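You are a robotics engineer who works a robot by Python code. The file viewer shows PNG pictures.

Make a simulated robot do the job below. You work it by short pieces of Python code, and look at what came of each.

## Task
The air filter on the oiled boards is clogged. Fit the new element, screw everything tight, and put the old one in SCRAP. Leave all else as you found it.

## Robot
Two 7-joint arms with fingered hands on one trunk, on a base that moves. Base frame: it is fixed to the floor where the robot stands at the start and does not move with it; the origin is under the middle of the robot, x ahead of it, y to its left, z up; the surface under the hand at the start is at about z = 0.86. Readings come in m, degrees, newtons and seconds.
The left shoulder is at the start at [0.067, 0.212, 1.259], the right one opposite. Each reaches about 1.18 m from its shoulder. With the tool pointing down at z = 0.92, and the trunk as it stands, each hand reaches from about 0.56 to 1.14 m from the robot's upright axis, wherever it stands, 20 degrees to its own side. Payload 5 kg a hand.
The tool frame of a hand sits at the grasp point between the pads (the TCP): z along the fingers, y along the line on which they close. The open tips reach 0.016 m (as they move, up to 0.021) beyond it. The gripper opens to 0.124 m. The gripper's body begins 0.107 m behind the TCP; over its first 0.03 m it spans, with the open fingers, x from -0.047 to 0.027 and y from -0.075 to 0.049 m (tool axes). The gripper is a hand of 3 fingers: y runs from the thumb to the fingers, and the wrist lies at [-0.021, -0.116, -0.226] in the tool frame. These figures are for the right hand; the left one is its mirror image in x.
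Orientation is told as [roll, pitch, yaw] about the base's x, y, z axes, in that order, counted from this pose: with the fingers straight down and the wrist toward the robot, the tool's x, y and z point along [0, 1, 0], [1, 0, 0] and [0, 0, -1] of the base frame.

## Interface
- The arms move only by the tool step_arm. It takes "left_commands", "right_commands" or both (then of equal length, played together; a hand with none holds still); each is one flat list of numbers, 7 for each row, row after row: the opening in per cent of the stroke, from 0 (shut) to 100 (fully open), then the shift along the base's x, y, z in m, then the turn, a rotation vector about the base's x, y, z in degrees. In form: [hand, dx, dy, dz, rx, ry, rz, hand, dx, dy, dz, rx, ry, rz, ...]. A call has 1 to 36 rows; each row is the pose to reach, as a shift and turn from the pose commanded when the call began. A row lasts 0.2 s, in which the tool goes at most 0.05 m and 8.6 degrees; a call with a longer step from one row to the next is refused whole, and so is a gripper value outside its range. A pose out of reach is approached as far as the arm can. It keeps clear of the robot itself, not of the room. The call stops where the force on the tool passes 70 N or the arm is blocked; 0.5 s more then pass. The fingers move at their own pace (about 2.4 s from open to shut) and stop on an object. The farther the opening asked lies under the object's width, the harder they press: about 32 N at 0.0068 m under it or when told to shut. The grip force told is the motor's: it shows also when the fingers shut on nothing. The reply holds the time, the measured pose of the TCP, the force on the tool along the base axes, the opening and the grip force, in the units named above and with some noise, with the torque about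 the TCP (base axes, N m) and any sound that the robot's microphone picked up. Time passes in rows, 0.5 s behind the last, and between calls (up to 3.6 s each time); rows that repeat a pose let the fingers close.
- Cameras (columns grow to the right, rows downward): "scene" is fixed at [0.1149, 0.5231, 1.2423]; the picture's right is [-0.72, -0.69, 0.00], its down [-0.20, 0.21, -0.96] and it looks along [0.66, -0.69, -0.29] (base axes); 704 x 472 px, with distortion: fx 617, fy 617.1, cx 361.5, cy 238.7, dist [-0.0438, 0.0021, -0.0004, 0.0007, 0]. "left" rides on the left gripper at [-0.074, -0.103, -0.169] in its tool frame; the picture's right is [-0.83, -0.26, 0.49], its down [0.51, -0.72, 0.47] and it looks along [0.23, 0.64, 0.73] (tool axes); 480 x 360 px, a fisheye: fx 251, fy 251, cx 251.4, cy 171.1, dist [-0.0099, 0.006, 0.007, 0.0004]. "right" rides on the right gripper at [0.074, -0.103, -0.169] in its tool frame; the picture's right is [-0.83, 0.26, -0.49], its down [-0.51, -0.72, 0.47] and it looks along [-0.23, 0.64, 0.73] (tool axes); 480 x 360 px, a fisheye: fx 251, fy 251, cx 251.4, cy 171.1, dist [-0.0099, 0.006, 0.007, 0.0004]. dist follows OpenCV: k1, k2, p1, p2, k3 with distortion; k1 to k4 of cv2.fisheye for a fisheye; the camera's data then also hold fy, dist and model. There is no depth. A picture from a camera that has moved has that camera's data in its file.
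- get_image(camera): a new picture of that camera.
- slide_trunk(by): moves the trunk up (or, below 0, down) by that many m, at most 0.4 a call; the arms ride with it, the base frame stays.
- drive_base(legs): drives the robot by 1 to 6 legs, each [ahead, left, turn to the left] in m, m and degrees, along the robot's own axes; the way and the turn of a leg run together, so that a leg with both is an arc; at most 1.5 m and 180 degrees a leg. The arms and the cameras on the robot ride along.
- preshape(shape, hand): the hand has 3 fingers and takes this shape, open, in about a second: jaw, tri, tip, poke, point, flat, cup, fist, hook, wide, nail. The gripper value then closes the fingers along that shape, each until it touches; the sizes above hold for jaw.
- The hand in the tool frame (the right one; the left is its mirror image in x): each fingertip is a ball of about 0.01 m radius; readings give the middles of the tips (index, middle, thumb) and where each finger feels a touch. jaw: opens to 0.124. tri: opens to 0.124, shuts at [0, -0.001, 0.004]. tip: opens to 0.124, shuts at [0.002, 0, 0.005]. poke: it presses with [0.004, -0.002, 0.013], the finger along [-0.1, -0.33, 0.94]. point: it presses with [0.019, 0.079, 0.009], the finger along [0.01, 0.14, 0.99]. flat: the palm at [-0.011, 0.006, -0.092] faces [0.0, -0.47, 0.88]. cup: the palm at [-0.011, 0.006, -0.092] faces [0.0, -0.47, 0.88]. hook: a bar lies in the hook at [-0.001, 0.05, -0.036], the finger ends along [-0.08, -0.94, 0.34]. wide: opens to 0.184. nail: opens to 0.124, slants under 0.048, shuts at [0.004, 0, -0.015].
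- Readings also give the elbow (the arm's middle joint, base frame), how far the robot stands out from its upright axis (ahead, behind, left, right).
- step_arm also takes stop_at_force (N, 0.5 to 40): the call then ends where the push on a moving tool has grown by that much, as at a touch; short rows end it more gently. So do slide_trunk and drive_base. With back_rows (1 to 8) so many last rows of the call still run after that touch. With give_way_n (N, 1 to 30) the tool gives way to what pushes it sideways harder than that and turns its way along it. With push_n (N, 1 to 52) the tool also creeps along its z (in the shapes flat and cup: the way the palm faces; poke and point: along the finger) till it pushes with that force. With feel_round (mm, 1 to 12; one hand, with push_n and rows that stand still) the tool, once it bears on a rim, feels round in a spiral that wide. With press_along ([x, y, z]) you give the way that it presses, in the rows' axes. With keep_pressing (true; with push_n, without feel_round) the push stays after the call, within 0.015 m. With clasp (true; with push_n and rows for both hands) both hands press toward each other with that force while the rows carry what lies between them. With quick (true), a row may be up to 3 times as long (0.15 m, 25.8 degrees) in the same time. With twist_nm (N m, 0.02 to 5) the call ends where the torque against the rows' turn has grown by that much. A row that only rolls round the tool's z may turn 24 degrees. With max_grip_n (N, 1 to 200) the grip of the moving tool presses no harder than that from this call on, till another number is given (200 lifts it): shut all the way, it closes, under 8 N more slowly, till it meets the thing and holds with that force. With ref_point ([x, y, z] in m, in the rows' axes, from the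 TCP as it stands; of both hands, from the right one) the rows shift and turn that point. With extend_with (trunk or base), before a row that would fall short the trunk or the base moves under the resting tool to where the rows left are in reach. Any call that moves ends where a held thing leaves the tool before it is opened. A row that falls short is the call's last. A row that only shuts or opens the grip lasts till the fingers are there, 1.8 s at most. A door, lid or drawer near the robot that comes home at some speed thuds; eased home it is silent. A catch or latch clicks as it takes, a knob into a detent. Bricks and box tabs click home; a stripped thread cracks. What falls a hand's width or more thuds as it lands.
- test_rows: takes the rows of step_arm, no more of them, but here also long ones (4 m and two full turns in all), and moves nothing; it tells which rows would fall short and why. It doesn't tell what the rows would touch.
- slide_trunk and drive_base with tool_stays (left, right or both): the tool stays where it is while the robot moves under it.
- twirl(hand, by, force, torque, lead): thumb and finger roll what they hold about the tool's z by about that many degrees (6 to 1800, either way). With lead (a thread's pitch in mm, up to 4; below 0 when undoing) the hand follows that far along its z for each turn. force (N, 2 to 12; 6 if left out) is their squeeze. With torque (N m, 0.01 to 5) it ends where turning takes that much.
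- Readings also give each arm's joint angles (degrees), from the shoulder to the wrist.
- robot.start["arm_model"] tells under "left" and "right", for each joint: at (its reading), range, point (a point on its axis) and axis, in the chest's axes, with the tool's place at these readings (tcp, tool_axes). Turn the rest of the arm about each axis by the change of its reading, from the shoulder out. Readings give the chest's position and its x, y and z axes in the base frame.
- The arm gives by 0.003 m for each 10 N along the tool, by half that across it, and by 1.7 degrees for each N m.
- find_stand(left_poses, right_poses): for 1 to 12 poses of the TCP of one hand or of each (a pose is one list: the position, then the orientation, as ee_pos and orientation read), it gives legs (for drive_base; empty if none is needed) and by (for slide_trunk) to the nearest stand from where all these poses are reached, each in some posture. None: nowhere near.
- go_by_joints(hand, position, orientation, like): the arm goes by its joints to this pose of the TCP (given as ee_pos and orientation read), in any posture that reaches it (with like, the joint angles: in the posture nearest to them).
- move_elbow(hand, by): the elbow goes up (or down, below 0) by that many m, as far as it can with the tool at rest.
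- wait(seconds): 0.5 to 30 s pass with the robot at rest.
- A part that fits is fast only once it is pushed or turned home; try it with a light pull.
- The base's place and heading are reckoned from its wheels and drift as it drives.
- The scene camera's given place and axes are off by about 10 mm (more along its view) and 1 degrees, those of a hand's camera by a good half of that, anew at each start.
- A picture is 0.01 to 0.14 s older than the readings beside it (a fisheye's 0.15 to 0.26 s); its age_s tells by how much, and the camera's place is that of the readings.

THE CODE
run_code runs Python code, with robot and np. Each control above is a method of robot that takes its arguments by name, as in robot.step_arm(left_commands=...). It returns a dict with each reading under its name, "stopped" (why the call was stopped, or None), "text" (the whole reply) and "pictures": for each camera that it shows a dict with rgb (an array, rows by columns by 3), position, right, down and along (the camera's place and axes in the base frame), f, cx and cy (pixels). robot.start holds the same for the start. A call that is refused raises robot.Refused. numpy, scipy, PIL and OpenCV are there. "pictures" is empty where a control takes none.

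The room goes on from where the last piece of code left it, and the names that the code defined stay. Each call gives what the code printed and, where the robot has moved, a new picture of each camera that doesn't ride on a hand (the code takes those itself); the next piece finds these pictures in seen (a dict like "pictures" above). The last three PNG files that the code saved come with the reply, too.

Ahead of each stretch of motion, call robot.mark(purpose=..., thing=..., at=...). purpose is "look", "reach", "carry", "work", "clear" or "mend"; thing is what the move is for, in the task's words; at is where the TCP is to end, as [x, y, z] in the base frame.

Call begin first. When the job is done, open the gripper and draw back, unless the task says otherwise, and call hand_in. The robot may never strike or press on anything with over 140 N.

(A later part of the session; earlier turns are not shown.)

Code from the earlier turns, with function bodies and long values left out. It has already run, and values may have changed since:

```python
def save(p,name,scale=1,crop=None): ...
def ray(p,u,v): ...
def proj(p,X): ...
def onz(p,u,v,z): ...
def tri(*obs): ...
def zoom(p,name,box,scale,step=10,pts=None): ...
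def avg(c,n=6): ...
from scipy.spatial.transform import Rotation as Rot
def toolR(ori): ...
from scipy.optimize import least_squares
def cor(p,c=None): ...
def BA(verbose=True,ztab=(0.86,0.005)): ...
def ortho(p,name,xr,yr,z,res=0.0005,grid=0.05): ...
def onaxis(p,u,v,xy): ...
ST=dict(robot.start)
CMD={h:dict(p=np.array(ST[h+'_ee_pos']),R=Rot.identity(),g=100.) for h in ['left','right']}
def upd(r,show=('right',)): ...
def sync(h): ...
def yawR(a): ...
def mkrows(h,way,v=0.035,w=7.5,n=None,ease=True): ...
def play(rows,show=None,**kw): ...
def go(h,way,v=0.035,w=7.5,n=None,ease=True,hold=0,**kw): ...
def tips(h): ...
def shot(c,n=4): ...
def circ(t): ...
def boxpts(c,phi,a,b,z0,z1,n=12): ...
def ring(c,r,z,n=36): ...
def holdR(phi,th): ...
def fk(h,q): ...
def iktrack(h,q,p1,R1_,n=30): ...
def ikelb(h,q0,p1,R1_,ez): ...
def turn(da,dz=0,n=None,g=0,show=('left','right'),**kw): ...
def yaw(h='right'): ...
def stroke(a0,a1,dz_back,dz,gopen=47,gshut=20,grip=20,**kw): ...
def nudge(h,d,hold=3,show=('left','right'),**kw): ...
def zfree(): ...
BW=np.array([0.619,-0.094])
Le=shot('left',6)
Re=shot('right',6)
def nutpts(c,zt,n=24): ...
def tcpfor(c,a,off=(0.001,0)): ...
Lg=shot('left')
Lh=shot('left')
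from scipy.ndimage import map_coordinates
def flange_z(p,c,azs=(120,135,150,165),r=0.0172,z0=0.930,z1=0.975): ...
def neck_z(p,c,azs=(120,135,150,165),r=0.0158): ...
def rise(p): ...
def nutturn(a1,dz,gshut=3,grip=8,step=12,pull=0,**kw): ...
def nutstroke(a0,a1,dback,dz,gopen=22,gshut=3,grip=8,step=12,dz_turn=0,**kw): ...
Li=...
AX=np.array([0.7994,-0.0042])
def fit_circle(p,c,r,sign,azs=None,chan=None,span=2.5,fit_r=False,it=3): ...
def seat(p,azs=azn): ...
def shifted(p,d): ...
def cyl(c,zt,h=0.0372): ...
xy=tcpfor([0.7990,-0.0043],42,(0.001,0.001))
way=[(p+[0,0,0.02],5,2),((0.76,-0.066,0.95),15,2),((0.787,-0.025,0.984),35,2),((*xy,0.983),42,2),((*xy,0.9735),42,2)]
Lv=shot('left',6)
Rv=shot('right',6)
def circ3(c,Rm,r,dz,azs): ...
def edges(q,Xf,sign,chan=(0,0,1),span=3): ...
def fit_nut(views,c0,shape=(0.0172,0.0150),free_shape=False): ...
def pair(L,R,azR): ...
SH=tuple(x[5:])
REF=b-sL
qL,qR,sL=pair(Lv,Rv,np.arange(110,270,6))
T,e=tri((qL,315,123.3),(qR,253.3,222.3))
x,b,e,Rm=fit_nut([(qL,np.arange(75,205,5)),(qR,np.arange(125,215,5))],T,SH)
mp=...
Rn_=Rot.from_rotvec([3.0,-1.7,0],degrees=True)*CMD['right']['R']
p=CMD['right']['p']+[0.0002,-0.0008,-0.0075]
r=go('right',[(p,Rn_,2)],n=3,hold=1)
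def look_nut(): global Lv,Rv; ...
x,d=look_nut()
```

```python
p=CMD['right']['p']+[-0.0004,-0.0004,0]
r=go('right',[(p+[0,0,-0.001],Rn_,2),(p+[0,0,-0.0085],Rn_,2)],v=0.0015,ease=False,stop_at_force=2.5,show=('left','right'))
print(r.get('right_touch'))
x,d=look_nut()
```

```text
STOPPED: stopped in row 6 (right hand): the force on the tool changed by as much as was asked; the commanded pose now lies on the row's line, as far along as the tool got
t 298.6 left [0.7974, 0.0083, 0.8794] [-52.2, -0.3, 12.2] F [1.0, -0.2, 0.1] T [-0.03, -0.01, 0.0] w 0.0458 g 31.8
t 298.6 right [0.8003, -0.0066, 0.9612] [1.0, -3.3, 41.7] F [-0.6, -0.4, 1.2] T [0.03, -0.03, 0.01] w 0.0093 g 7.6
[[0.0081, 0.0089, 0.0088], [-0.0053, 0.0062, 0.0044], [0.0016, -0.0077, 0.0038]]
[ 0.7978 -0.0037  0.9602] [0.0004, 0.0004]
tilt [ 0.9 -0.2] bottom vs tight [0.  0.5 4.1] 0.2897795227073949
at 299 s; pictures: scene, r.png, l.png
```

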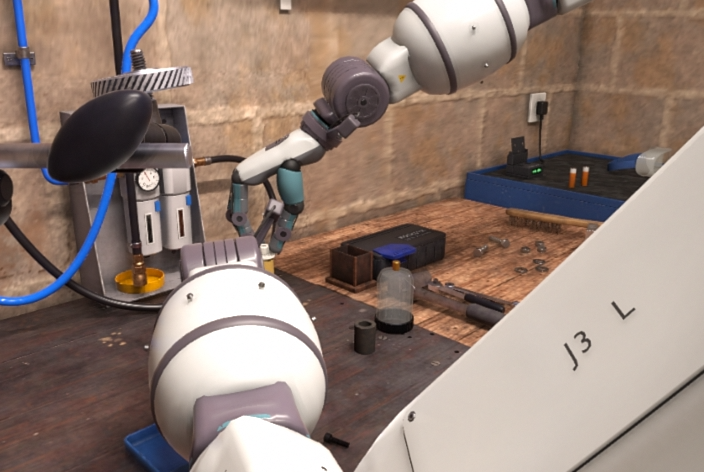

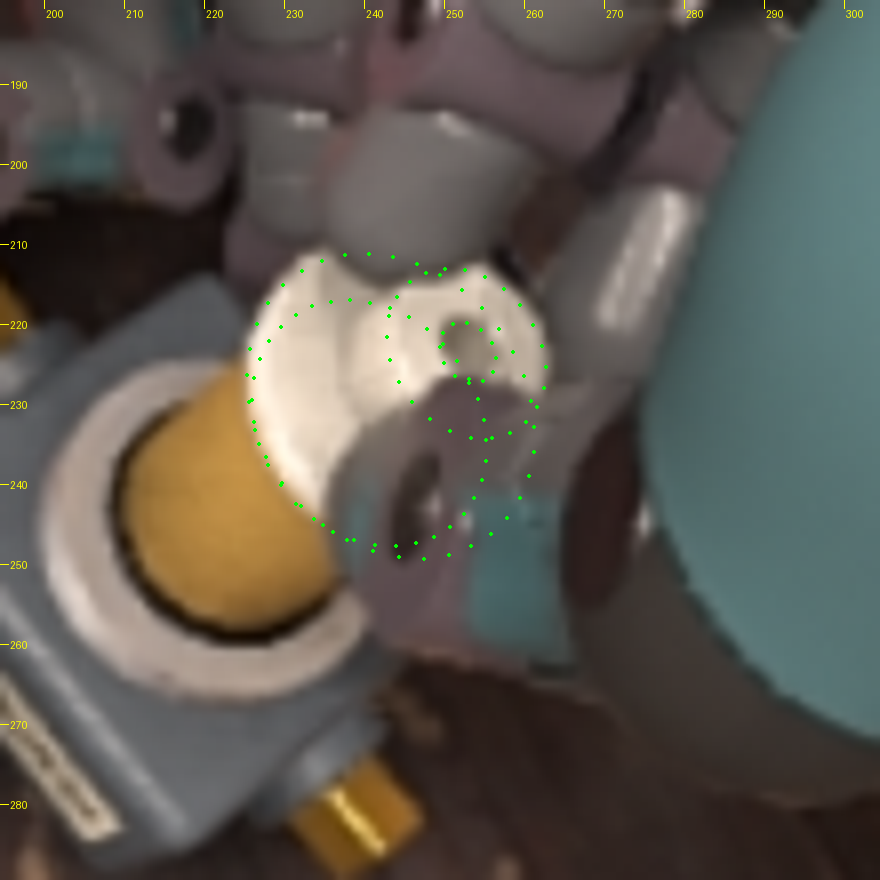

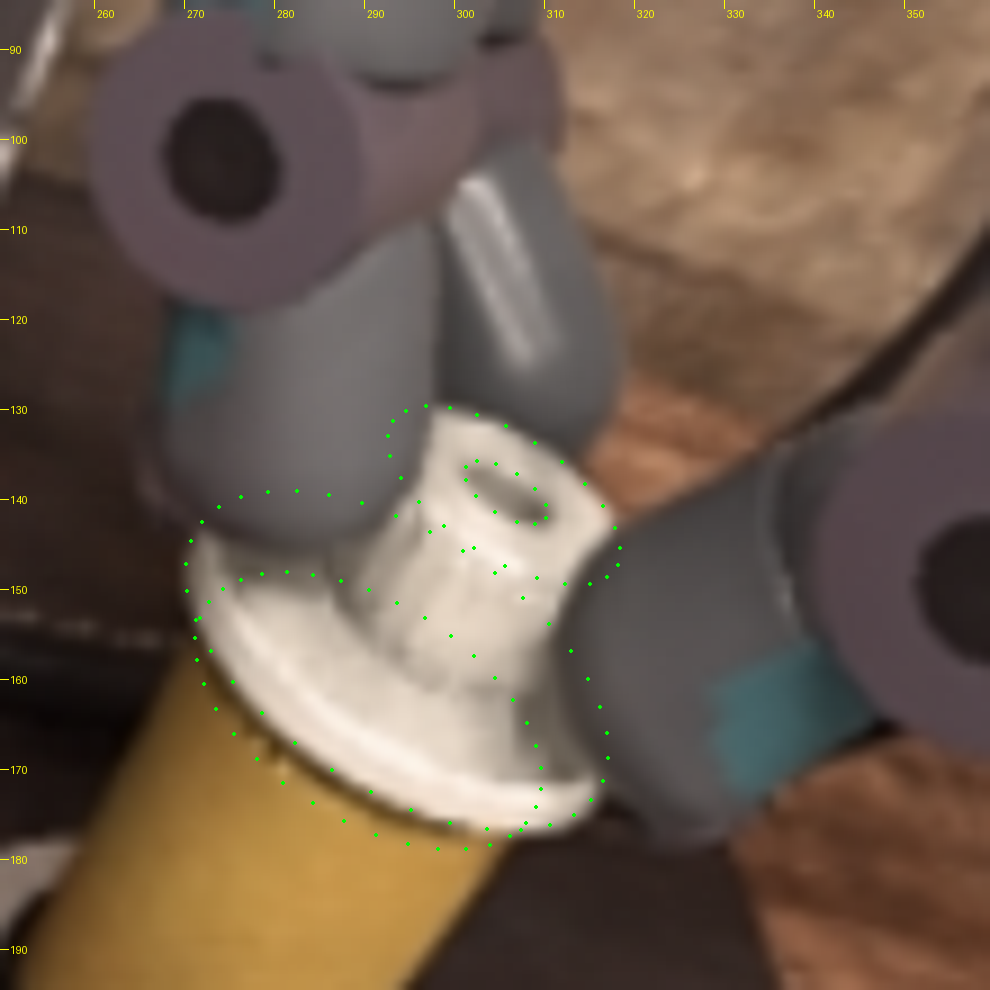

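```python
robot.mark(purpose='work',thing='white nut (screw on)',at=[*AX,0.957])
off=np.array([-0.0004,0.0015,0]); print(onz(cor(Rv),253.3,222.3,ST['right_ee_pos'][2]-0.0015)-ST['right_ee_pos'])
rows=[]
for k in np.linspace(0,1,16)[1:]:
    a=-122*k; d=off-yawR(a).apply(off); rows.append([2,d[0],d[1],-0.0004-0.0004*k,0,0,a])
rows+=[rows[-1]]*2
r=play({'right':np.array(rows)},show=('left','right'),twist_nm=0.12); print(r.get('right_mean force'),r.get('right_touch'),r['text'][-200:])
Lw=shot('left',6); print(rise(Lw)); zoom(Lw,'l.png',(250,105,360,215),9)
```

```text
[ 0.00172755  0.00315865 -0.0015    ]
t 302.0 left [0.7967, 0.0079, 0.8788] [-52.1, -0.3, 12.1] F [1.8, -1.5, -0.1] T [-0.02, -0.03, 0.02] w 0.0458 g 32.0
t 302.0 right [0.7979, -0.0049, 0.9604] [1.0, -3.1, -80.0] F [-1.3, 1.7, 2.0] T [0.03, 0.01, 0.06] w 0.0083 g 8.6
[-1.46, 1.43, 2.52] [[0.0072, 0.0082, 0.0077], [-0.0066, 0.006, 0.0043], [0.0008, -0.0081, 0.0042]] y, heading: [0.0006, 0.0031, -0.0]
stands out: [0.86, 0.26, 0.475, 0.309]
chest position: [-0.0074, -0.0005, 1.3727]
chest axes: [[0.9866, 0.0, -0.1634], [0.0, 1.0, 0.0001], [0.1634, -0.0001, 0.9866]]
(np.float64(0.0396), np.float64(0.9013))
at 302 s; pictures: scene, l.png
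```

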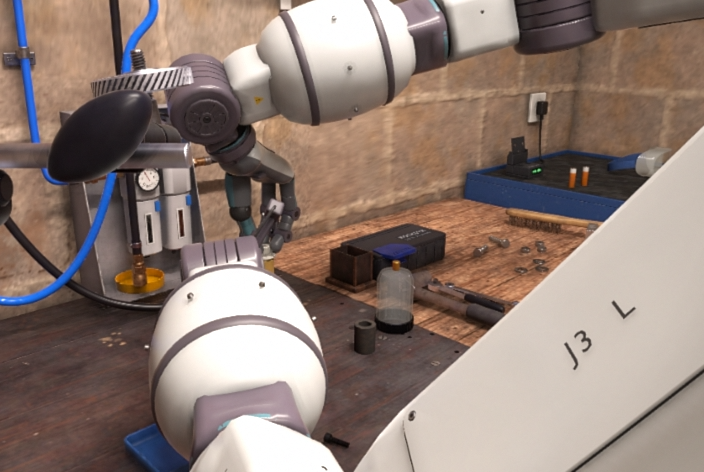

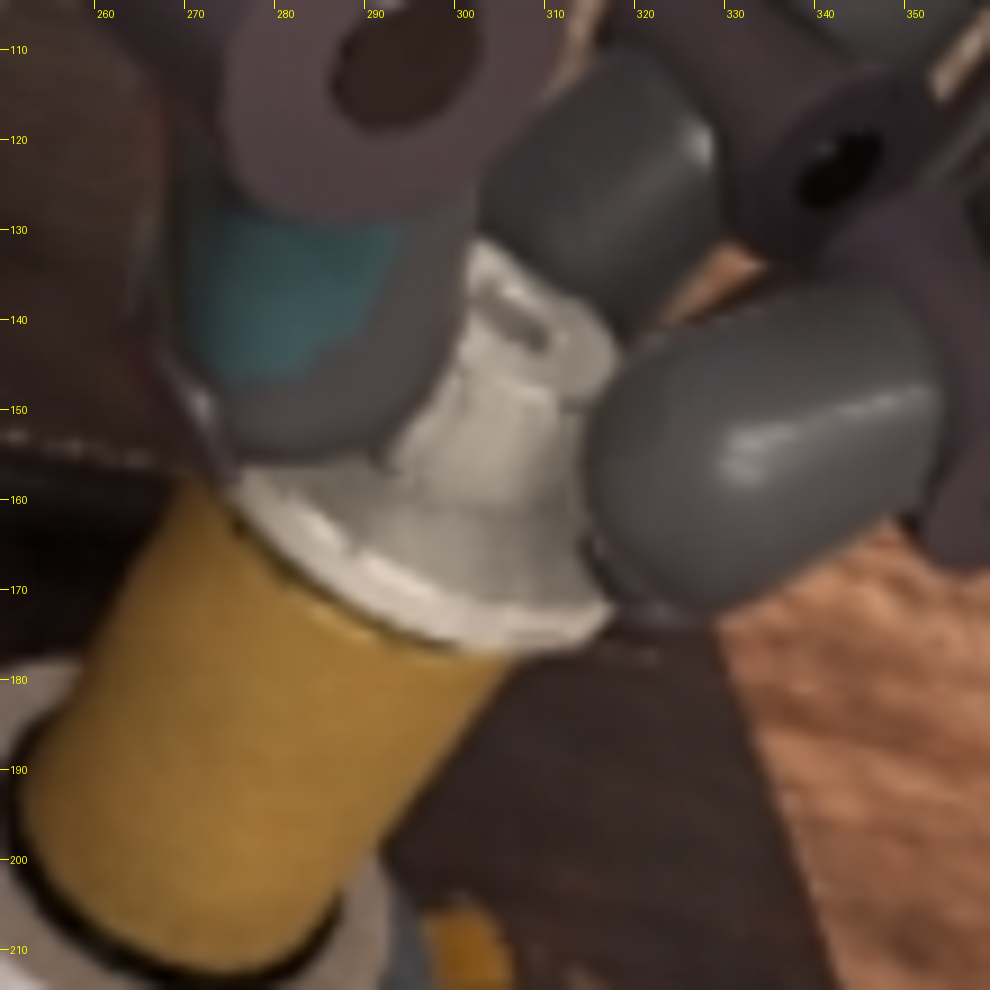

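```python
def nut_h(p,azs=np.arange(140,190,5)):
    c=seat(p,np.arange(70,240,6))[0]; q=cor(p); g=p['rgb'][...,2].astype(float); out=[]
    for az in azs:
        zs=np.arange(0.937,0.9475,0.00005); X=np.c_[np.full(len(zs),c[0]+0.017*np.cos(np.radians(az))),np.full(len(zs),c[1]+0.017*np.sin(np.radians(az))),zs]
        uv=proj(q,X); I=map_coordinates(g,[uv[:,1],uv[:,0]],order=3); lo=np.percentile(I,15); hi=np.percentile(I,97); out.append(zs[np.argmax(I>lo+0.4*(hi-lo))])
    return round(1000*(np.median(out)-0.94),2)
for n,p in [('Le',Le),('Lg',Lg),('Lh',Lh),('Li',Li),('Lv',Lv),('Lw',Lw)]: print(n,nut_h(p))
AX=np.array([0.7993,-0.0042])
sync('right'); c=CMD['right']
r=go('right',[(c['p']-[0,0,0.0005],c['R'],24)],n=1)
r=go('right',[((*AX,0.9622),-72,24)],n=1)
r=nutstroke(42,-85,[0,0,0],0,gopen=24,gshut=2,grip=8,dz_turn=0,twist_nm=None) if False else nutstroke(42,-85,[0,0,0],0,gopen=24,gshut=2,grip=8)
Lw=shot('left',6); print(nut_h(Lw),r['right_fingertips']); zoom(Lw,'l.png',(250,105,360,215),9)
```

```text
Le 1.05
Lg 1.15
Lh 2.05
Li 5.52
Lv 5.17
Lw 4.92
t 303.7 right [0.7982, -0.0053, 0.9593] [1.0, -3.2, -79.9] F [-0.4, -0.1, -0.2] T [0.0, 0.04, 0.01] w 0.0297 g 0.1
t 304.5 right [0.7999, -0.0043, 0.9617] [0.2, -0.4, -72.1] F [-0.2, -0.4, 1.6] T [-0.02, 0.01, -0.01] w 0.0297 g 0.0
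t 310.6 right [0.7983, -0.0036, 0.9618] [-0.2, 0.1, -85.2] F [-1.2, 1.3, -0.2] T [0.03, 0.02, 0.03] w 0.0091 g 7.8
   mean [-0.35, -0.15, 0.05] left T [0.02, -0.06, 0.01] [[0.0072, 0.0054, 0.0044], [-0.0059, 0.0073, 0.0052], [0.0002, -0.0074, 0.005]]
4.65 [[0.0129, 0.0113, 0.0055], [-0.0117, 0.0124, 0.004], [-0.0008, -0.0164, 0.0032]]
at 311 s; pictures: scene, l.png
```

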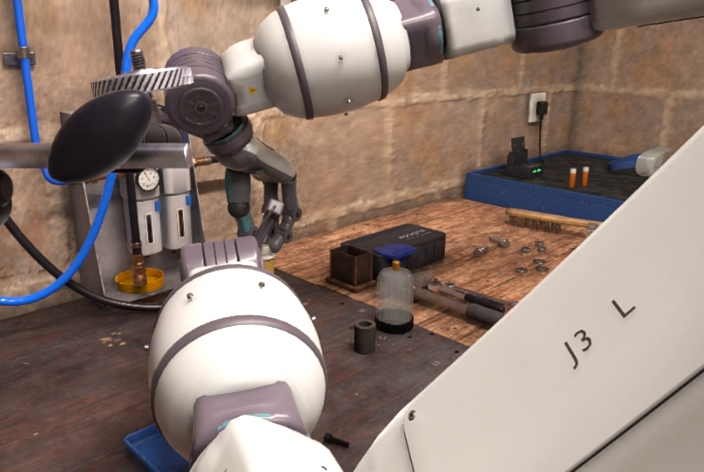

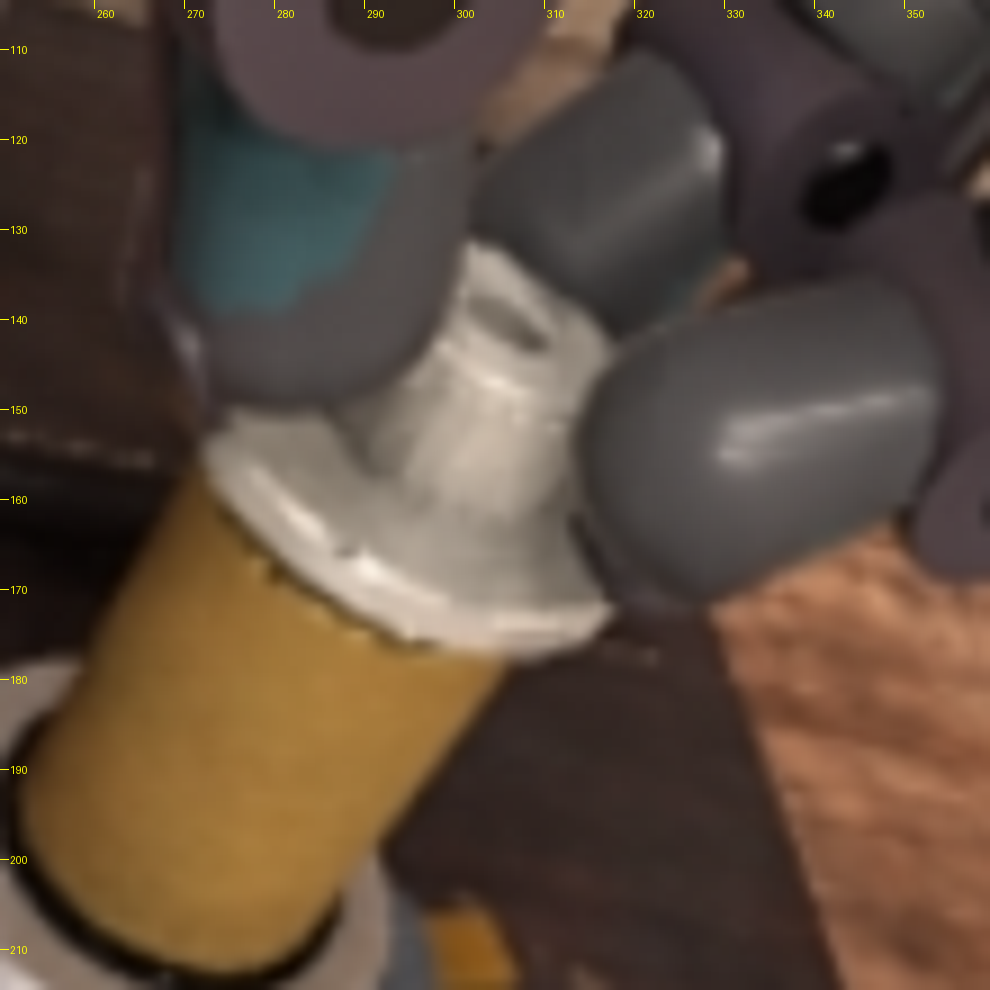

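```python
hs=[4.65]
for k in range(9):
    r=nutstroke(42,-85,[0,0,-0.00035],0,gopen=24,gshut=2,grip=8)
    Lw=shot('left',6); hs.append(nut_h(Lw)); print(hs[-1])
    if r['stopped'] or hs[-1]<1.85 or hs[-2]-hs[-1]<0.1 or abs(r['right_torque'][2])>0.1: break
zoom(Lw,'l.png',(250,105,360,215),9)
```

```text
t 317.8 right [0.7978, -0.0036, 0.9616] [0.0, -0.3, -84.9] F [1.1, 2.5, 0.2] T [-0.01, -0.01, 0.03] w 0.009 g 8.1
   mean [0.66, 1.09, 0.1] left T [-0.01, 0.0, -0.04] [[0.0069, 0.007, 0.0057], [-0.0061, 0.0071, 0.0053], [0.0, -0.008, 0.0051]]
4.32
t 325.0 right [0.7978, -0.0038, 0.9618] [0.0, 0.0, -85.2] F [-1.8, 1.6, 1.3] T [0.07, 0.01, 0.02] w 0.0081 g 8.0
   mean [-1.11, 0.2, 1.72] left T [-0.01, -0.01, 0.06] [[0.0073, 0.0079, 0.0047], [-0.0071, 0.0056, 0.0046], [0.0009, -0.0084, 0.0049]]
3.92
t 332.1 right [0.7986, -0.0035, 0.9606] [-0.1, -0.1, -85.1] F [-1.5, -1.0, 0.9] T [0.02, 0.0, 0.03] w 0.0087 g 5.6
   mean [-1.95, -0.84, -0.05] left T [-0.03, -0.02, -0.01] [[0.0075, 0.0055, 0.0048], [-0.0068, 0.0062, 0.0049], [0.0002, -0.0087, 0.0047]]
3.65
t 339.6 right [0.7985, -0.0034, 0.9615] [-0.2, -0.2, -84.8] F [-2.5, -0.5, 0.2] T [-0.01, 0.02, 0.04] w 0.0098 g 7.4
   mean [-2.19, 0.31, 1.0] left T [-0.01, -0.01, 0.03] [[0.0071, 0.008, 0.0055], [-0.0061, 0.0065, 0.0048], [0.0013, -0.0085, 0.0049]]
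3.42
t 347.8 right [0.7986, -0.0038, 0.9611] [-0.4, -0.1, -85.0] F [-1.3, 0.8, -0.3] T [0.03, 0.05, 0.02] w 0.0098 g 6.2
   mean [-1.11, 0.39, 0.26] left T [-0.02, -0.02, 0.02] [[0.0069, 0.0063, 0.0044], [-0.0062, 0.0062, 0.0055], [-0.0001, -0.0077, 0.0046]]
3.17
t 354.8 right [0.7999, -0.0054, 0.9593] [-0.2, -0.1, -84.8] F [-0.1, 1.7, 0.1] T [0.01, 0.02, 0.02] w 0.01 g 5.9
   mean [-0.94, 0.56, 0.03] left T [0.01, -0.09, 0.02] [[0.0065, 0.0077, 0.0047], [-0.0064, 0.0082, 0.0037], [-0.0008, -0.008, 0.004]]
2.95
t 361.9 right [0.8001, -0.0041, 0.9603] [0.1, -0.1, -84.8] F [0.2, 2.2, -0.1] T [0.05, 0.0, 0.03] w 0.013 g 8.1
   mean [-0.4, 2.22, 1.15] left T [0.01, 0.0, 0.05] [[0.0061, 0.008, 0.0047], [-0.007, 0.0075, 0.0053], [-0.0009, -0.0078, 0.0049]]
2.7
t 369.1 right [0.7996, -0.004, 0.9599] [0.0, 0.2, -84.8] F [-1.7, 1.3, 1.5] T [0.02, 0.02, -0.01] w 0.0109 g 8.0
   mean [-3.03, 1.12, 0.37] left T [-0.02, 0.02, 0.02] [[0.0061, 0.0083, 0.0059], [-0.0073, 0.0071, 0.0042], [-0.0001, -0.0077, 0.0041]]
2.3
t 376.4 right [0.8005, -0.0068, 0.9601] [0.2, -0.4, -85.0] F [-2.1, 1.5, 1.3] T [0.01, 0.06, 0.01] w 0.0085 g 7.7
   mean [-3.51, 0.27, 1.09] left T [0.04, 0.03, 0.07] [[0.0062, 0.0059, 0.0058], [-0.0073, 0.0056, 0.006], [0.0004, -0.0083, 0.0043]]
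1.95
at 376 s; pictures: scene, l.png
```

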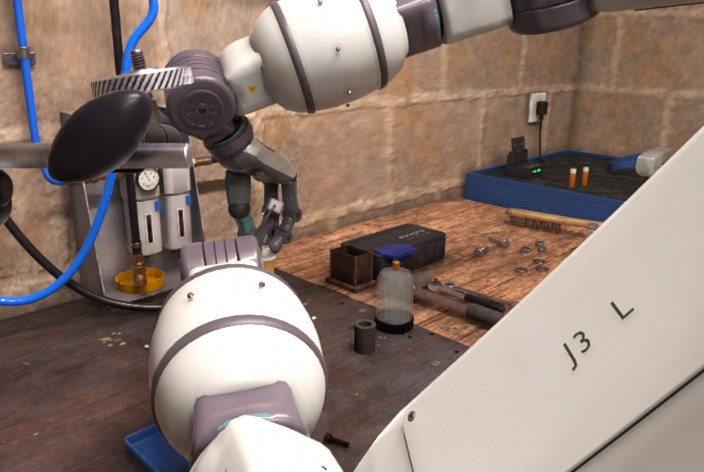

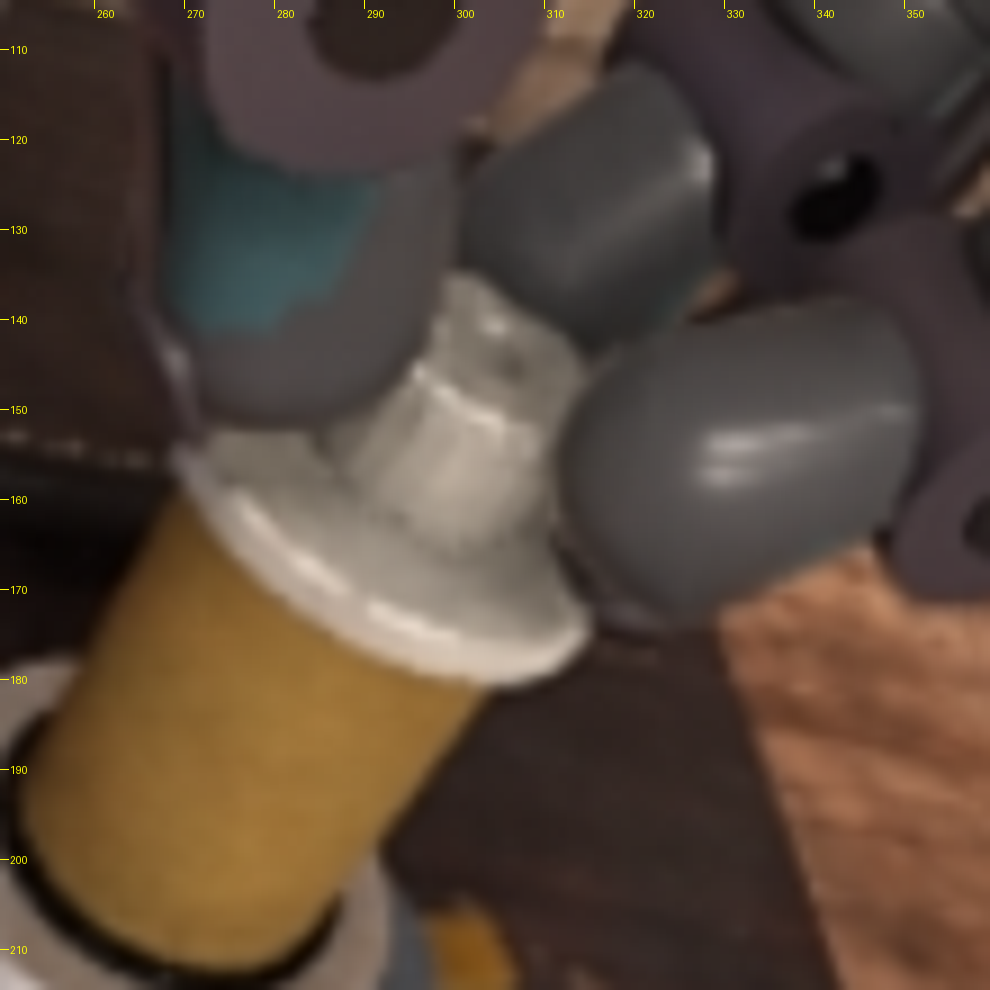

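```python
def regrip(a0,d,gopen,gshut,grip):
    y=yaw(); rows=[[gopen,0,0,0,0,0,0]]; s=np.sign(a0-y); d=list(d)
    rows.append([gopen,*d,0,0,s*8]); n=int(np.ceil((abs(a0-y)-8)/21))
    for a in np.linspace(s*8,a0-y,n+1)[1:]: rows.append([gopen,*d,0,0,a])
    rows.append([gshut,*d,0,0,a0-y])
    return play({'right':np.array(rows,float)},max_grip_n=grip)
def tighten(a1,dz,step,tw):
    y=yaw(); g=CMD['right']['g']; n=int(np.ceil(abs(a1-y)/step))
    rows=[[g,0,0,dz*k,0,0,(a1-y)*k] for k in np.linspace(0,1,n+1)[1:]]
    r=play({'right':np.array(rows,float)},show=('left','right'),twist_nm=tw); print('   ',r['right_fingertips'],r.get('right_touch'))
    extra=[l for l in r['text'].split('\n') if not l.startswith(('left','right','clock','trunk','robot','stands','chest'))]; print('   ',extra)
    return r
for k in range(3):
    regrip(42,[-0.0005 if k==0 else 0,0,-0.0003 if k==0 else 0],24,2,9)
    r=tighten(-85,-0.0003,7,0.09)
    Lw=shot('left',6); print(nut_h(Lw))
    if r['stopped'] or r['right_torque'][2]>0.09: break
zoom(Lw,'l.png',(250,105,360,215),9)
```

```text
t 381.4 right [0.7984, -0.0052, 0.9597] [-0.3, -0.1, 41.9] F [-1.5, -0.2, 0.4] T [-0.01, 0.08, -0.03] w 0.0093 g 5.0
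t 385.7 left [0.7969, 0.0081, 0.8786] [-52.2, -0.3, 12.2] F [1.3, -0.7, 0.2] T [0.01, -0.05, -0.01] w 0.0459 g 32.1
t 385.7 right [0.7999, -0.0046, 0.9586] [0.2, -0.4, -85.0] F [-1.5, 2.3, 1.7] T [0.01, -0.02, 0.04] w 0.0098 g 8.3
    [[0.0135, 0.012, 0.0042], [-0.0132, 0.0116, 0.0044], [0.0005, -0.0156, 0.0028]] [[0.0064, 0.0063, 0.0046], [-0.0064, 0.0067, 0.0047], [-0.0003, -0.0081, 0.005]]
    []
1.65
t 390.7 right [0.7996, -0.005, 0.9593] [-0.1, -0.1, 41.9] F [-2.1, -1.7, 0.1] T [-0.05, 0.0, 0.03] w 0.0118 g 8.6
t 394.9 left [0.7977, 0.0067, 0.88] [-52.2, -0.2, 12.2] F [3.0, -1.1, 0.6] T [-0.02, 0.01, 0.03] w 0.0458 g 32.2
t 394.9 right [0.7997, -0.0037, 0.9587] [-0.1, -0.3, -84.8] F [-2.8, 0.1, -1.0] T [0.0, 0.01, 0.02] w 0.0096 g 9.0
    [[0.0115, 0.0129, 0.0043], [-0.0127, 0.011, 0.0038], [-0.0004, -0.0151, 0.0032]] [[0.006, 0.0078, 0.0051], [-0.0059, 0.0065, 0.0053], [-0.0002, -0.0071, 0.0048]]
    []
1.4
t 399.7 right [0.7996, -0.0044, 0.9592] [-0.1, -0.3, 41.8] F [0.2, -0.4, -1.1] T [0.01, -0.01, -0.01] w 0.012 g 3.1
t 405.2 left [0.7973, 0.0069, 0.8798] [-52.2, -0.3, 12.2] F [3.4, 1.0, 0.1] T [0.04, 0.02, 0.01] w 0.0458 g 32.0
t 405.2 right [0.7986, -0.0036, 0.9606] [0.1, -0.4, -84.8] F [-2.9, -0.6, 4.4] T [-0.01, 0.05, 0.06] w 0.0081 g 8.8
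    [[0.0123, 0.0122, 0.005], [-0.0122, 0.0106, 0.0049], [0.0002, -0.0156, 0.0032]] [[0.0066, 0.0068, 0.0072], [-0.0077, 0.0056, 0.0072], [-0.0002, -0.0085, 0.0067]]
    []
1.32
at 405 s; pictures: scene, l.png
```

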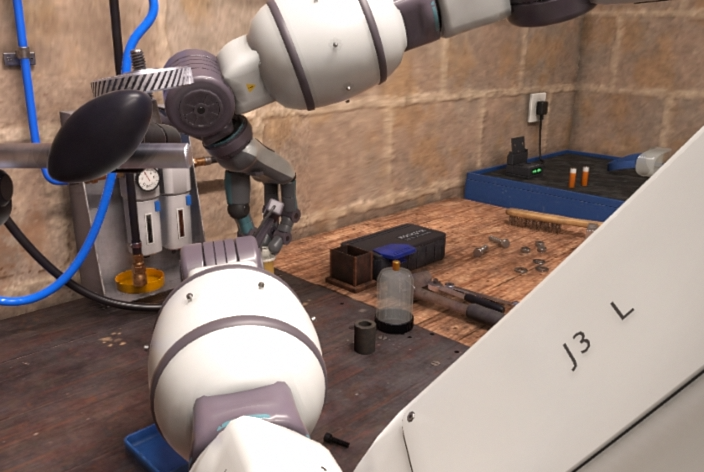

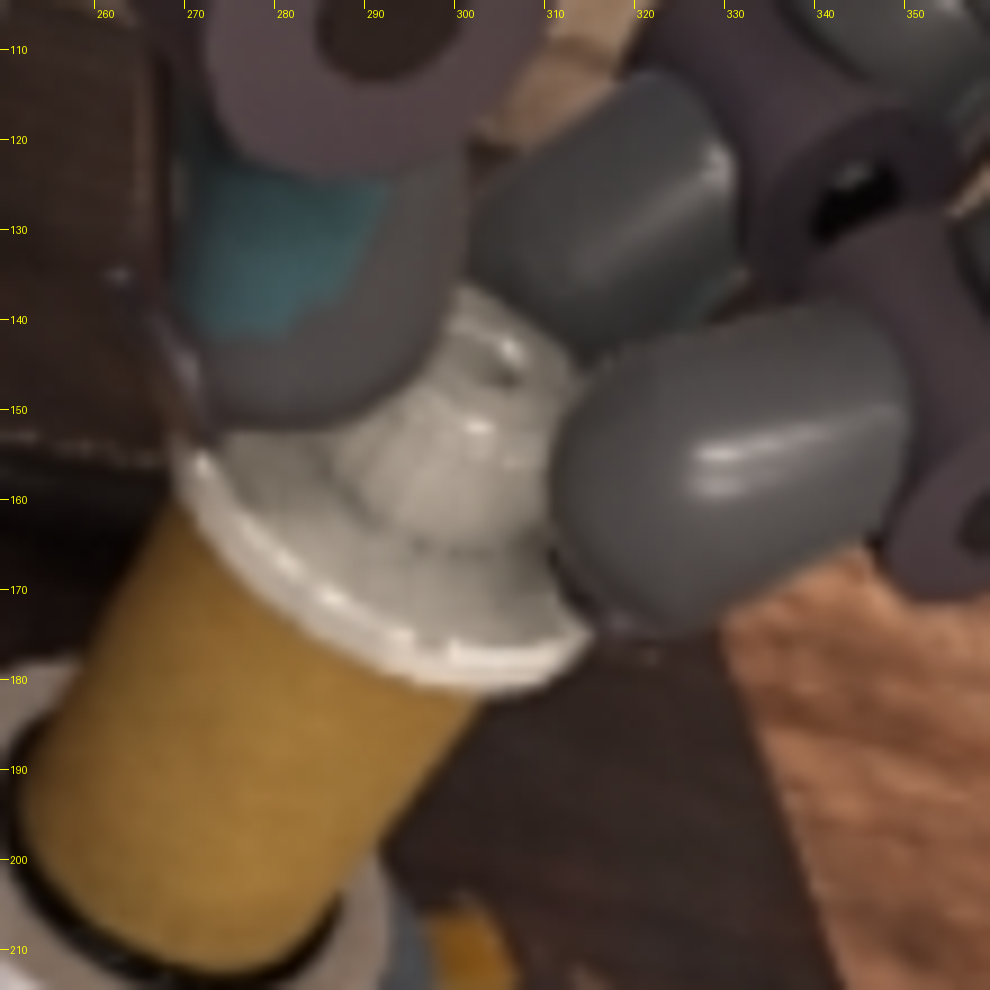

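```python
print(CMD['right']['p'])
regrip(20,[-0.0003,0,-0.0014],24,0,18)
r=upd(robot.wait(seconds=0.5),('left','right')); print(r['right_fingertips'],r.get('right_touch'))
r=tighten(-10,0,3,0.11)
Lw=shot('left',6); print(nut_h(Lw)); zoom(Lw,'l.png',(250,105,360,215),9)
```

```text
[ 0.7988  -0.0042   0.95785]
t 410.2 right [0.7998, -0.0044, 0.9562] [-0.1, -0.4, 20.1] F [0.4, -0.2, 1.0] T [0.02, -0.03, 0.0] w 0.0137 g 10.8
t 410.7 left [0.7973, 0.0068, 0.8797] [-52.2, -0.2, 12.2] F [1.5, -1.1, 0.5] T [-0.02, 0.02, -0.02] w 0.0458 g 32.3
t 410.7 right [0.7996, -0.0044, 0.9564] [0.0, -0.4, 20.0] F [-0.3, 1.5, 1.0] T [0.06, -0.12, 0.02] w 0.0128 g 12.4
[[0.0122, 0.0132, 0.0044], [-0.0126, 0.0202, 0.0048], [0.0002, -0.0173, 0.0035]] [[0.0064, 0.0154, 0.0158], [-0.0064, 0.016, 0.0146], [-0.0018, -0.009, 0.0037]]
STOPPED: stopped in row 8 (right hand): the torque grew by the amount asked; the commanded pose is now the measured one
t 414.0 left [0.7989, 0.0069, 0.8799] [-52.2, 0.2, 12.0] F [1.9, -1.0, 0.4] T [-0.05, 0.16, -0.04] w 0.0458 g 32.5
t 414.0 right [0.7997, -0.0029, 0.9572] [0.1, -0.4, -2.3] F [-1.9, 0.0, -0.3] T [0.08, -0.07, 0.05] w 0.0098 g 17.9
    [[0.0135, 0.014, 0.0058], [-0.0126, 0.0129, 0.0024], [-0.0013, -0.0152, 0.0026]] [[0.0075, 0.0164, 0.0156], [-0.0074, 0.0081, 0.0031], [-0.0012, -0.0069, 0.0023]]
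    ['stopped in row 8 (right hand): the torque grew by the amount asked; the commanded pose is now the measured one']
1.8
at 414 s; pictures: scene, l.png
```

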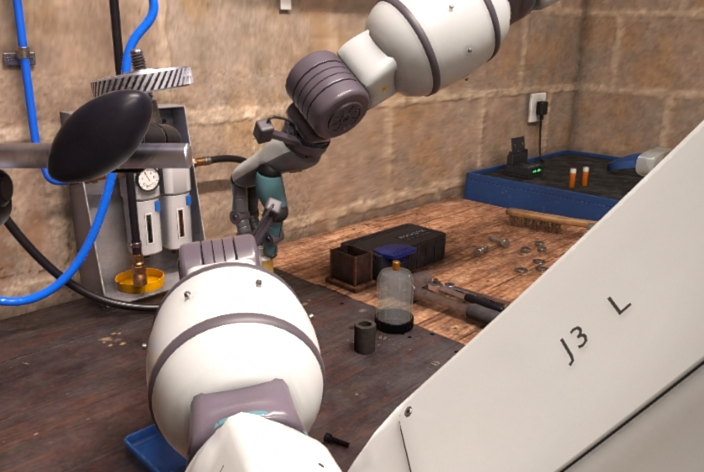

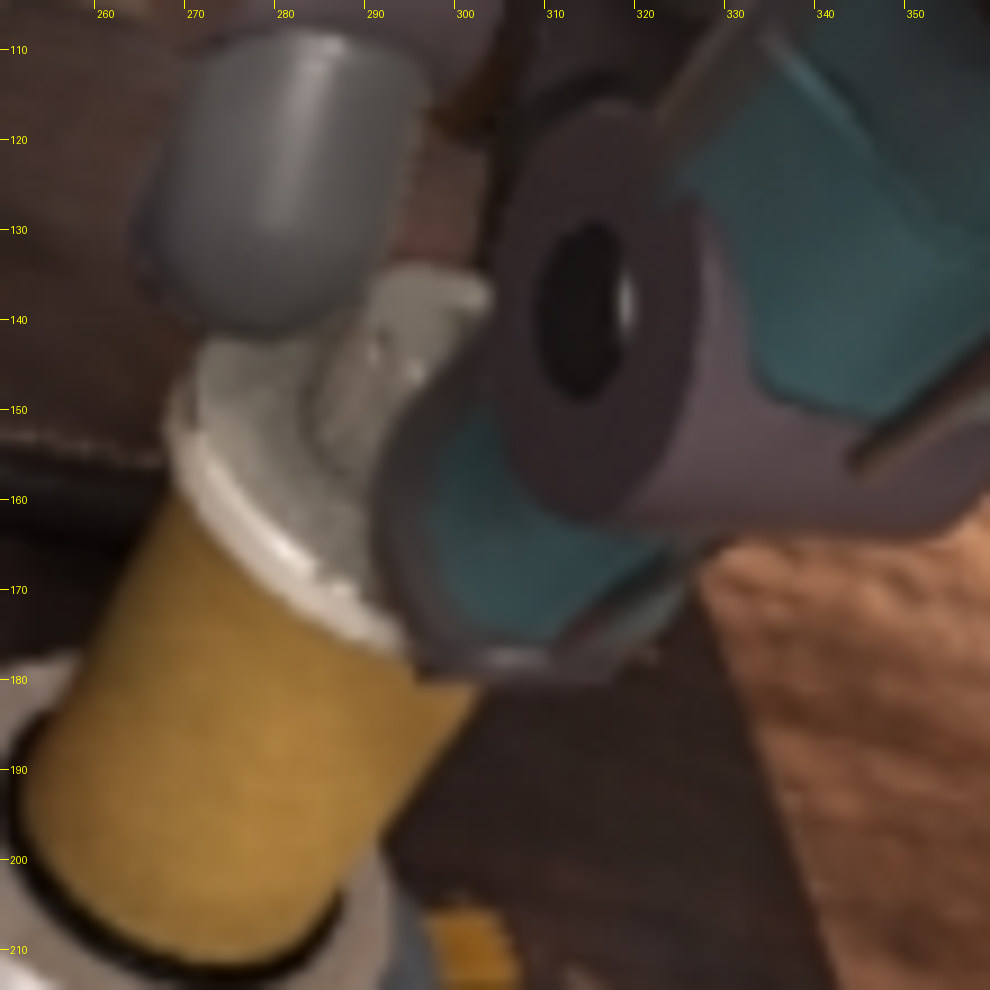

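```python
r=tighten(yaw()-9,0,3,0.11)
Lw=shot('left',6); Rw=shot('right',6); zoom(Lw,'l.png',(250,105,360,215),9); zoom(Rw,'r.png',(195,180,305,290),8)
```

```text
t 415.0 left [0.7989, 0.0068, 0.8799] [-52.2, 0.2, 11.9] F [2.0, -0.9, 0.0] T [-0.05, 0.13, -0.15] w 0.0458 g 32.4
t 415.0 right [0.799, -0.0032, 0.9574] [0.4, -0.6, -11.0] F [-1.9, 1.4, 0.2] T [0.12, -0.13, 0.14] w 0.0097 g 17.8
    [[0.0131, 0.0138, 0.0053], [-0.0126, 0.0129, 0.0024], [-0.0013, -0.0152, 0.0026]] [[0.0077, 0.0159, 0.0163], [-0.0077, 0.009, 0.0041], [-0.0011, -0.007, 0.0029]]
    []
at 415 s; pictures: scene, l.png, r.png
```

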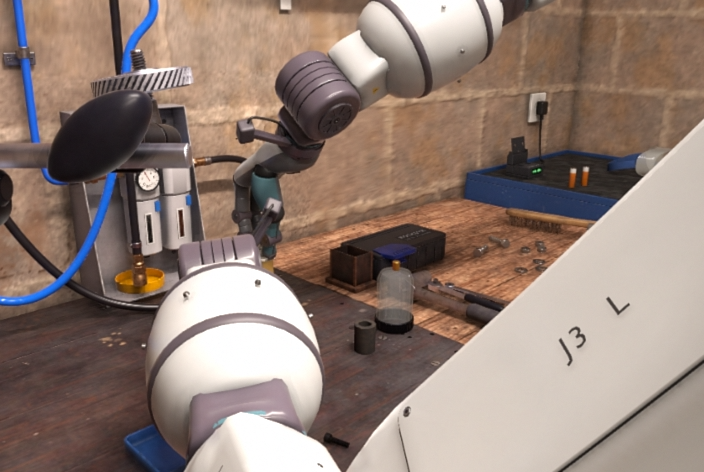

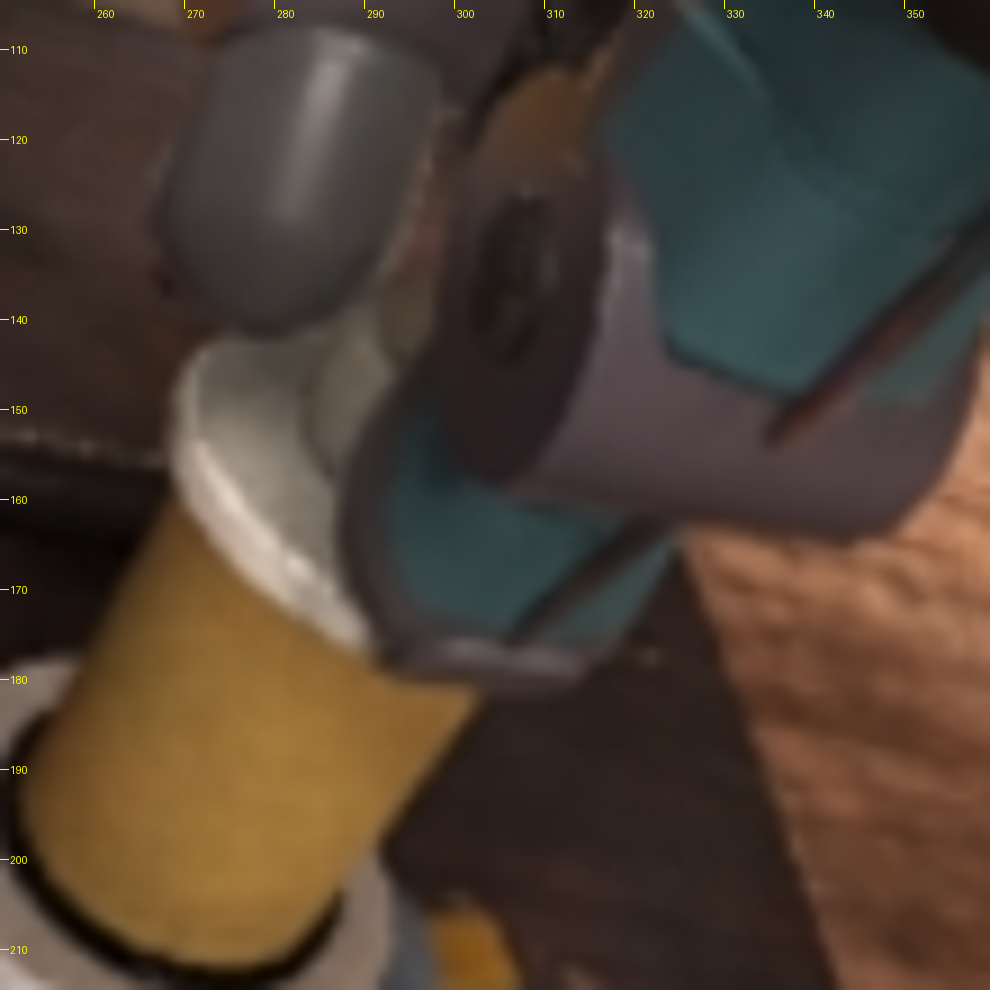

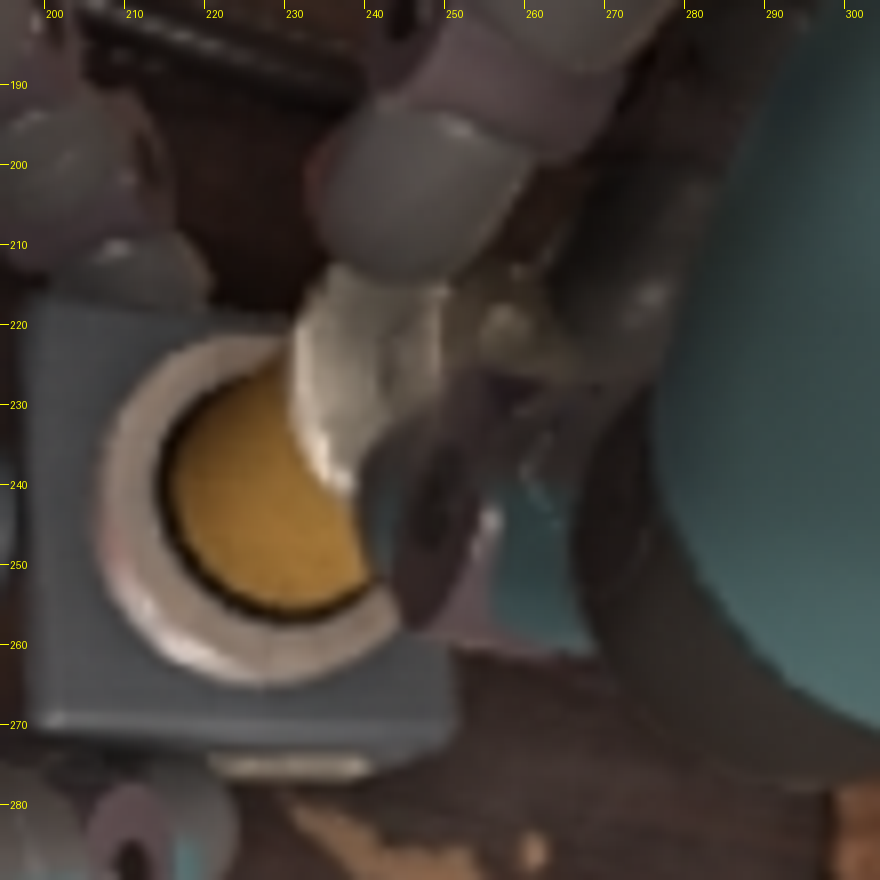

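```python
sync('right'); c=CMD['right']; p=c['p'].copy()
robot.mark(purpose='clear',thing='white nut',at=[*AX,0.99])
r=go('right',[(p,c['R'],26)],n=1)
robot.mark(purpose='reach',thing='air filter bowl',at=[*BW,0.914])
way=[(p+[0,0,0.016],-10,30),((0.785,-0.02,0.995),-3,42),((0.70,-0.075,1.005),12,55),((BW[0]+0.008,BW[1]+0.002,0.995),20,58),((*BW,0.972),20,58)]
r=go('right',way,v=0.028)
Lx=shot('left',6);Rx=shot('right',6);Sx=shot('scene'); print(nut_h(Lx))
zoom(Lx,'l.png',(230,115,340,235),8); zoom(Rx,'r.png',(180,170,310,300),7,pts=proj(cor(Rx),np.vstack([ring(BW,0.0275,0.861),ring(BW,0.0047,0.958,12),tips('right')])))
```

```text
t 416.5 right [0.8003, -0.0031, 0.9576] [0.1, -0.4, -11.3] F [-0.4, 0.4, 0.1] T [0.03, 0.0, 0.01] w 0.0336 g 0.1
t 419.2 right [0.621, -0.0949, 0.9721] [-0.1, 0.3, 19.9] F [-0.4, 0.9, -0.6] T [-0.01, -0.02, 0.01] w 0.0705 g 0.0
1.15
at 419 s; pictures: scene, l.png, r.png
```

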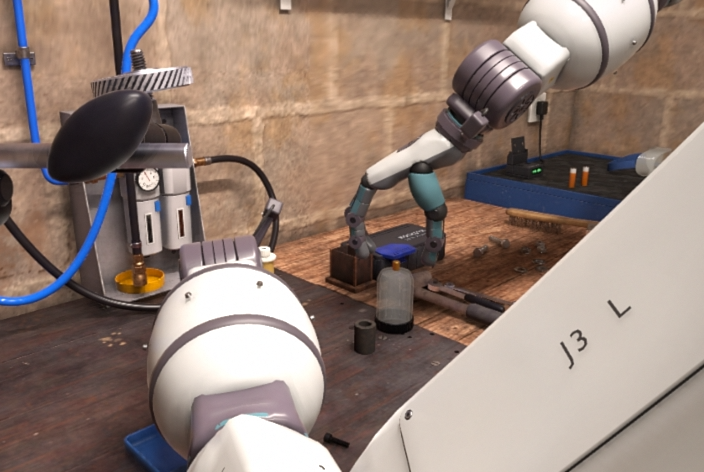

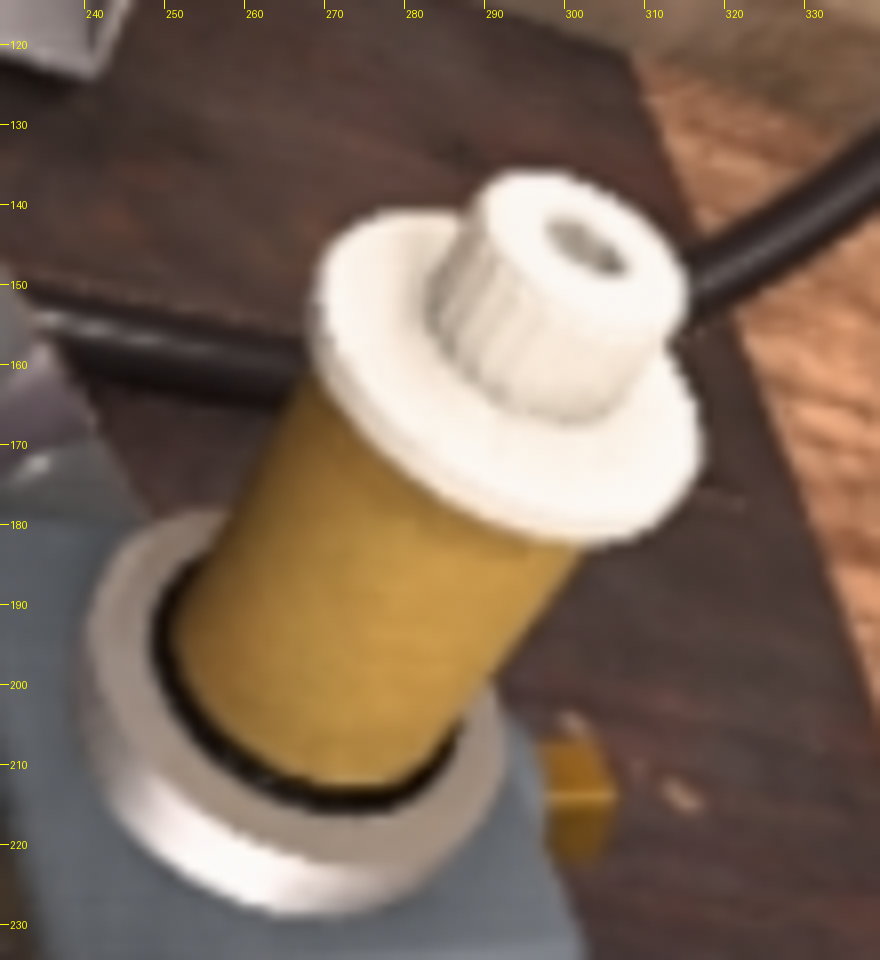

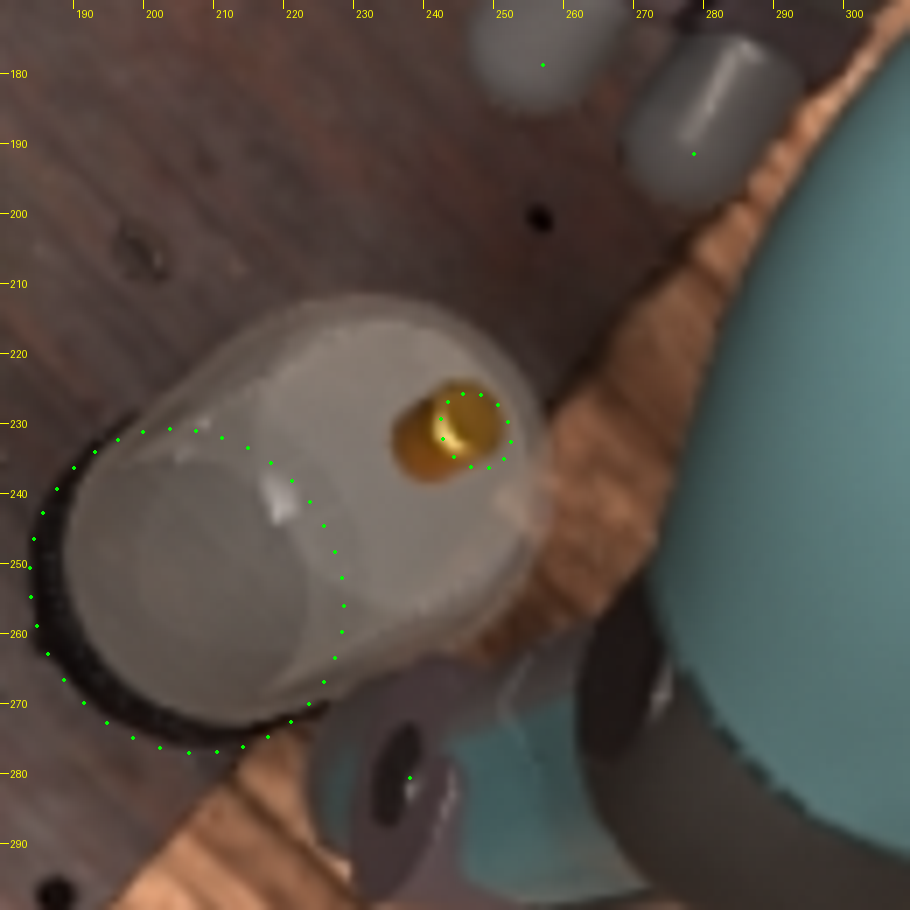

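```python
sync('right'); CMD['right']['R']=yawR(19.9); B2=np.array([0.6196,-0.0929])
r=go('right',[((*B2,0.95),20,55),((*B2,0.914),20,50)],v=0.016)
r=go('right',[((*B2,0.914),20,20)],n=1,hold=2,max_grip_n=16)
print(r['right_fingertips'],circ(tips('right')))
Ry=shot('right',6)
robot.mark(purpose='carry',thing='air filter bowl (onto the body)',at=[*AX,0.951])
way=[((*B2,0.935),20,20),((0.66,-0.08,0.995),25,20),((0.755,-0.03,1.036),37,20),((0.795,-0.007,1.036),42,20),((*AX,1.022),42,20)]
r=go('right',way,v=0.026,hold=1)
print(r['right_fingertips'],circ(tips('right')))
Lz=shot('left',6);Rz=shot('right',6)
zoom(Ry,'r0.png',(180,170,310,300),7); zoom(Rz,'r.png',(180,170,310,300),7); zoom(Lz,'l.png',(230,0,430,240),4,step=20)
```

```text
t 420.6 right [0.6181, -0.092, 0.9144] [-0.1, 0.3, 19.9] F [0.6, 0.0, -0.1] T [-0.01, 0.0, -0.01] w 0.0609 g 0.1
t 422.0 right [0.6179, -0.0922, 0.9139] [-0.1, 0.3, 19.9] F [-0.6, -0.7, 0.8] T [-0.01, -0.01, -0.02] w 0.0438 g 16.2
[[0.0123, 0.03, 0.0051], [-0.0122, 0.0324, 0.005], [-0.0002, -0.0319, 0.003]] (array([ 0.6197, -0.0947]), np.float64(0.0329))
t 425.1 right [0.7975, -0.0054, 1.0222] [-0.2, 0.4, 41.9] F [-0.3, 0.3, 0.0] T [0.01, -0.01, 0.0] w 0.0428 g 15.9
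[[0.0123, 0.03, 0.0051], [-0.0129, 0.0313, 0.0037], [-0.0001, -0.0329, 0.0034]] (array([ 0.7988, -0.0068]), np.float64(0.0331))
at 425 s; pictures: scene, r0.png, r.png, l.png
```

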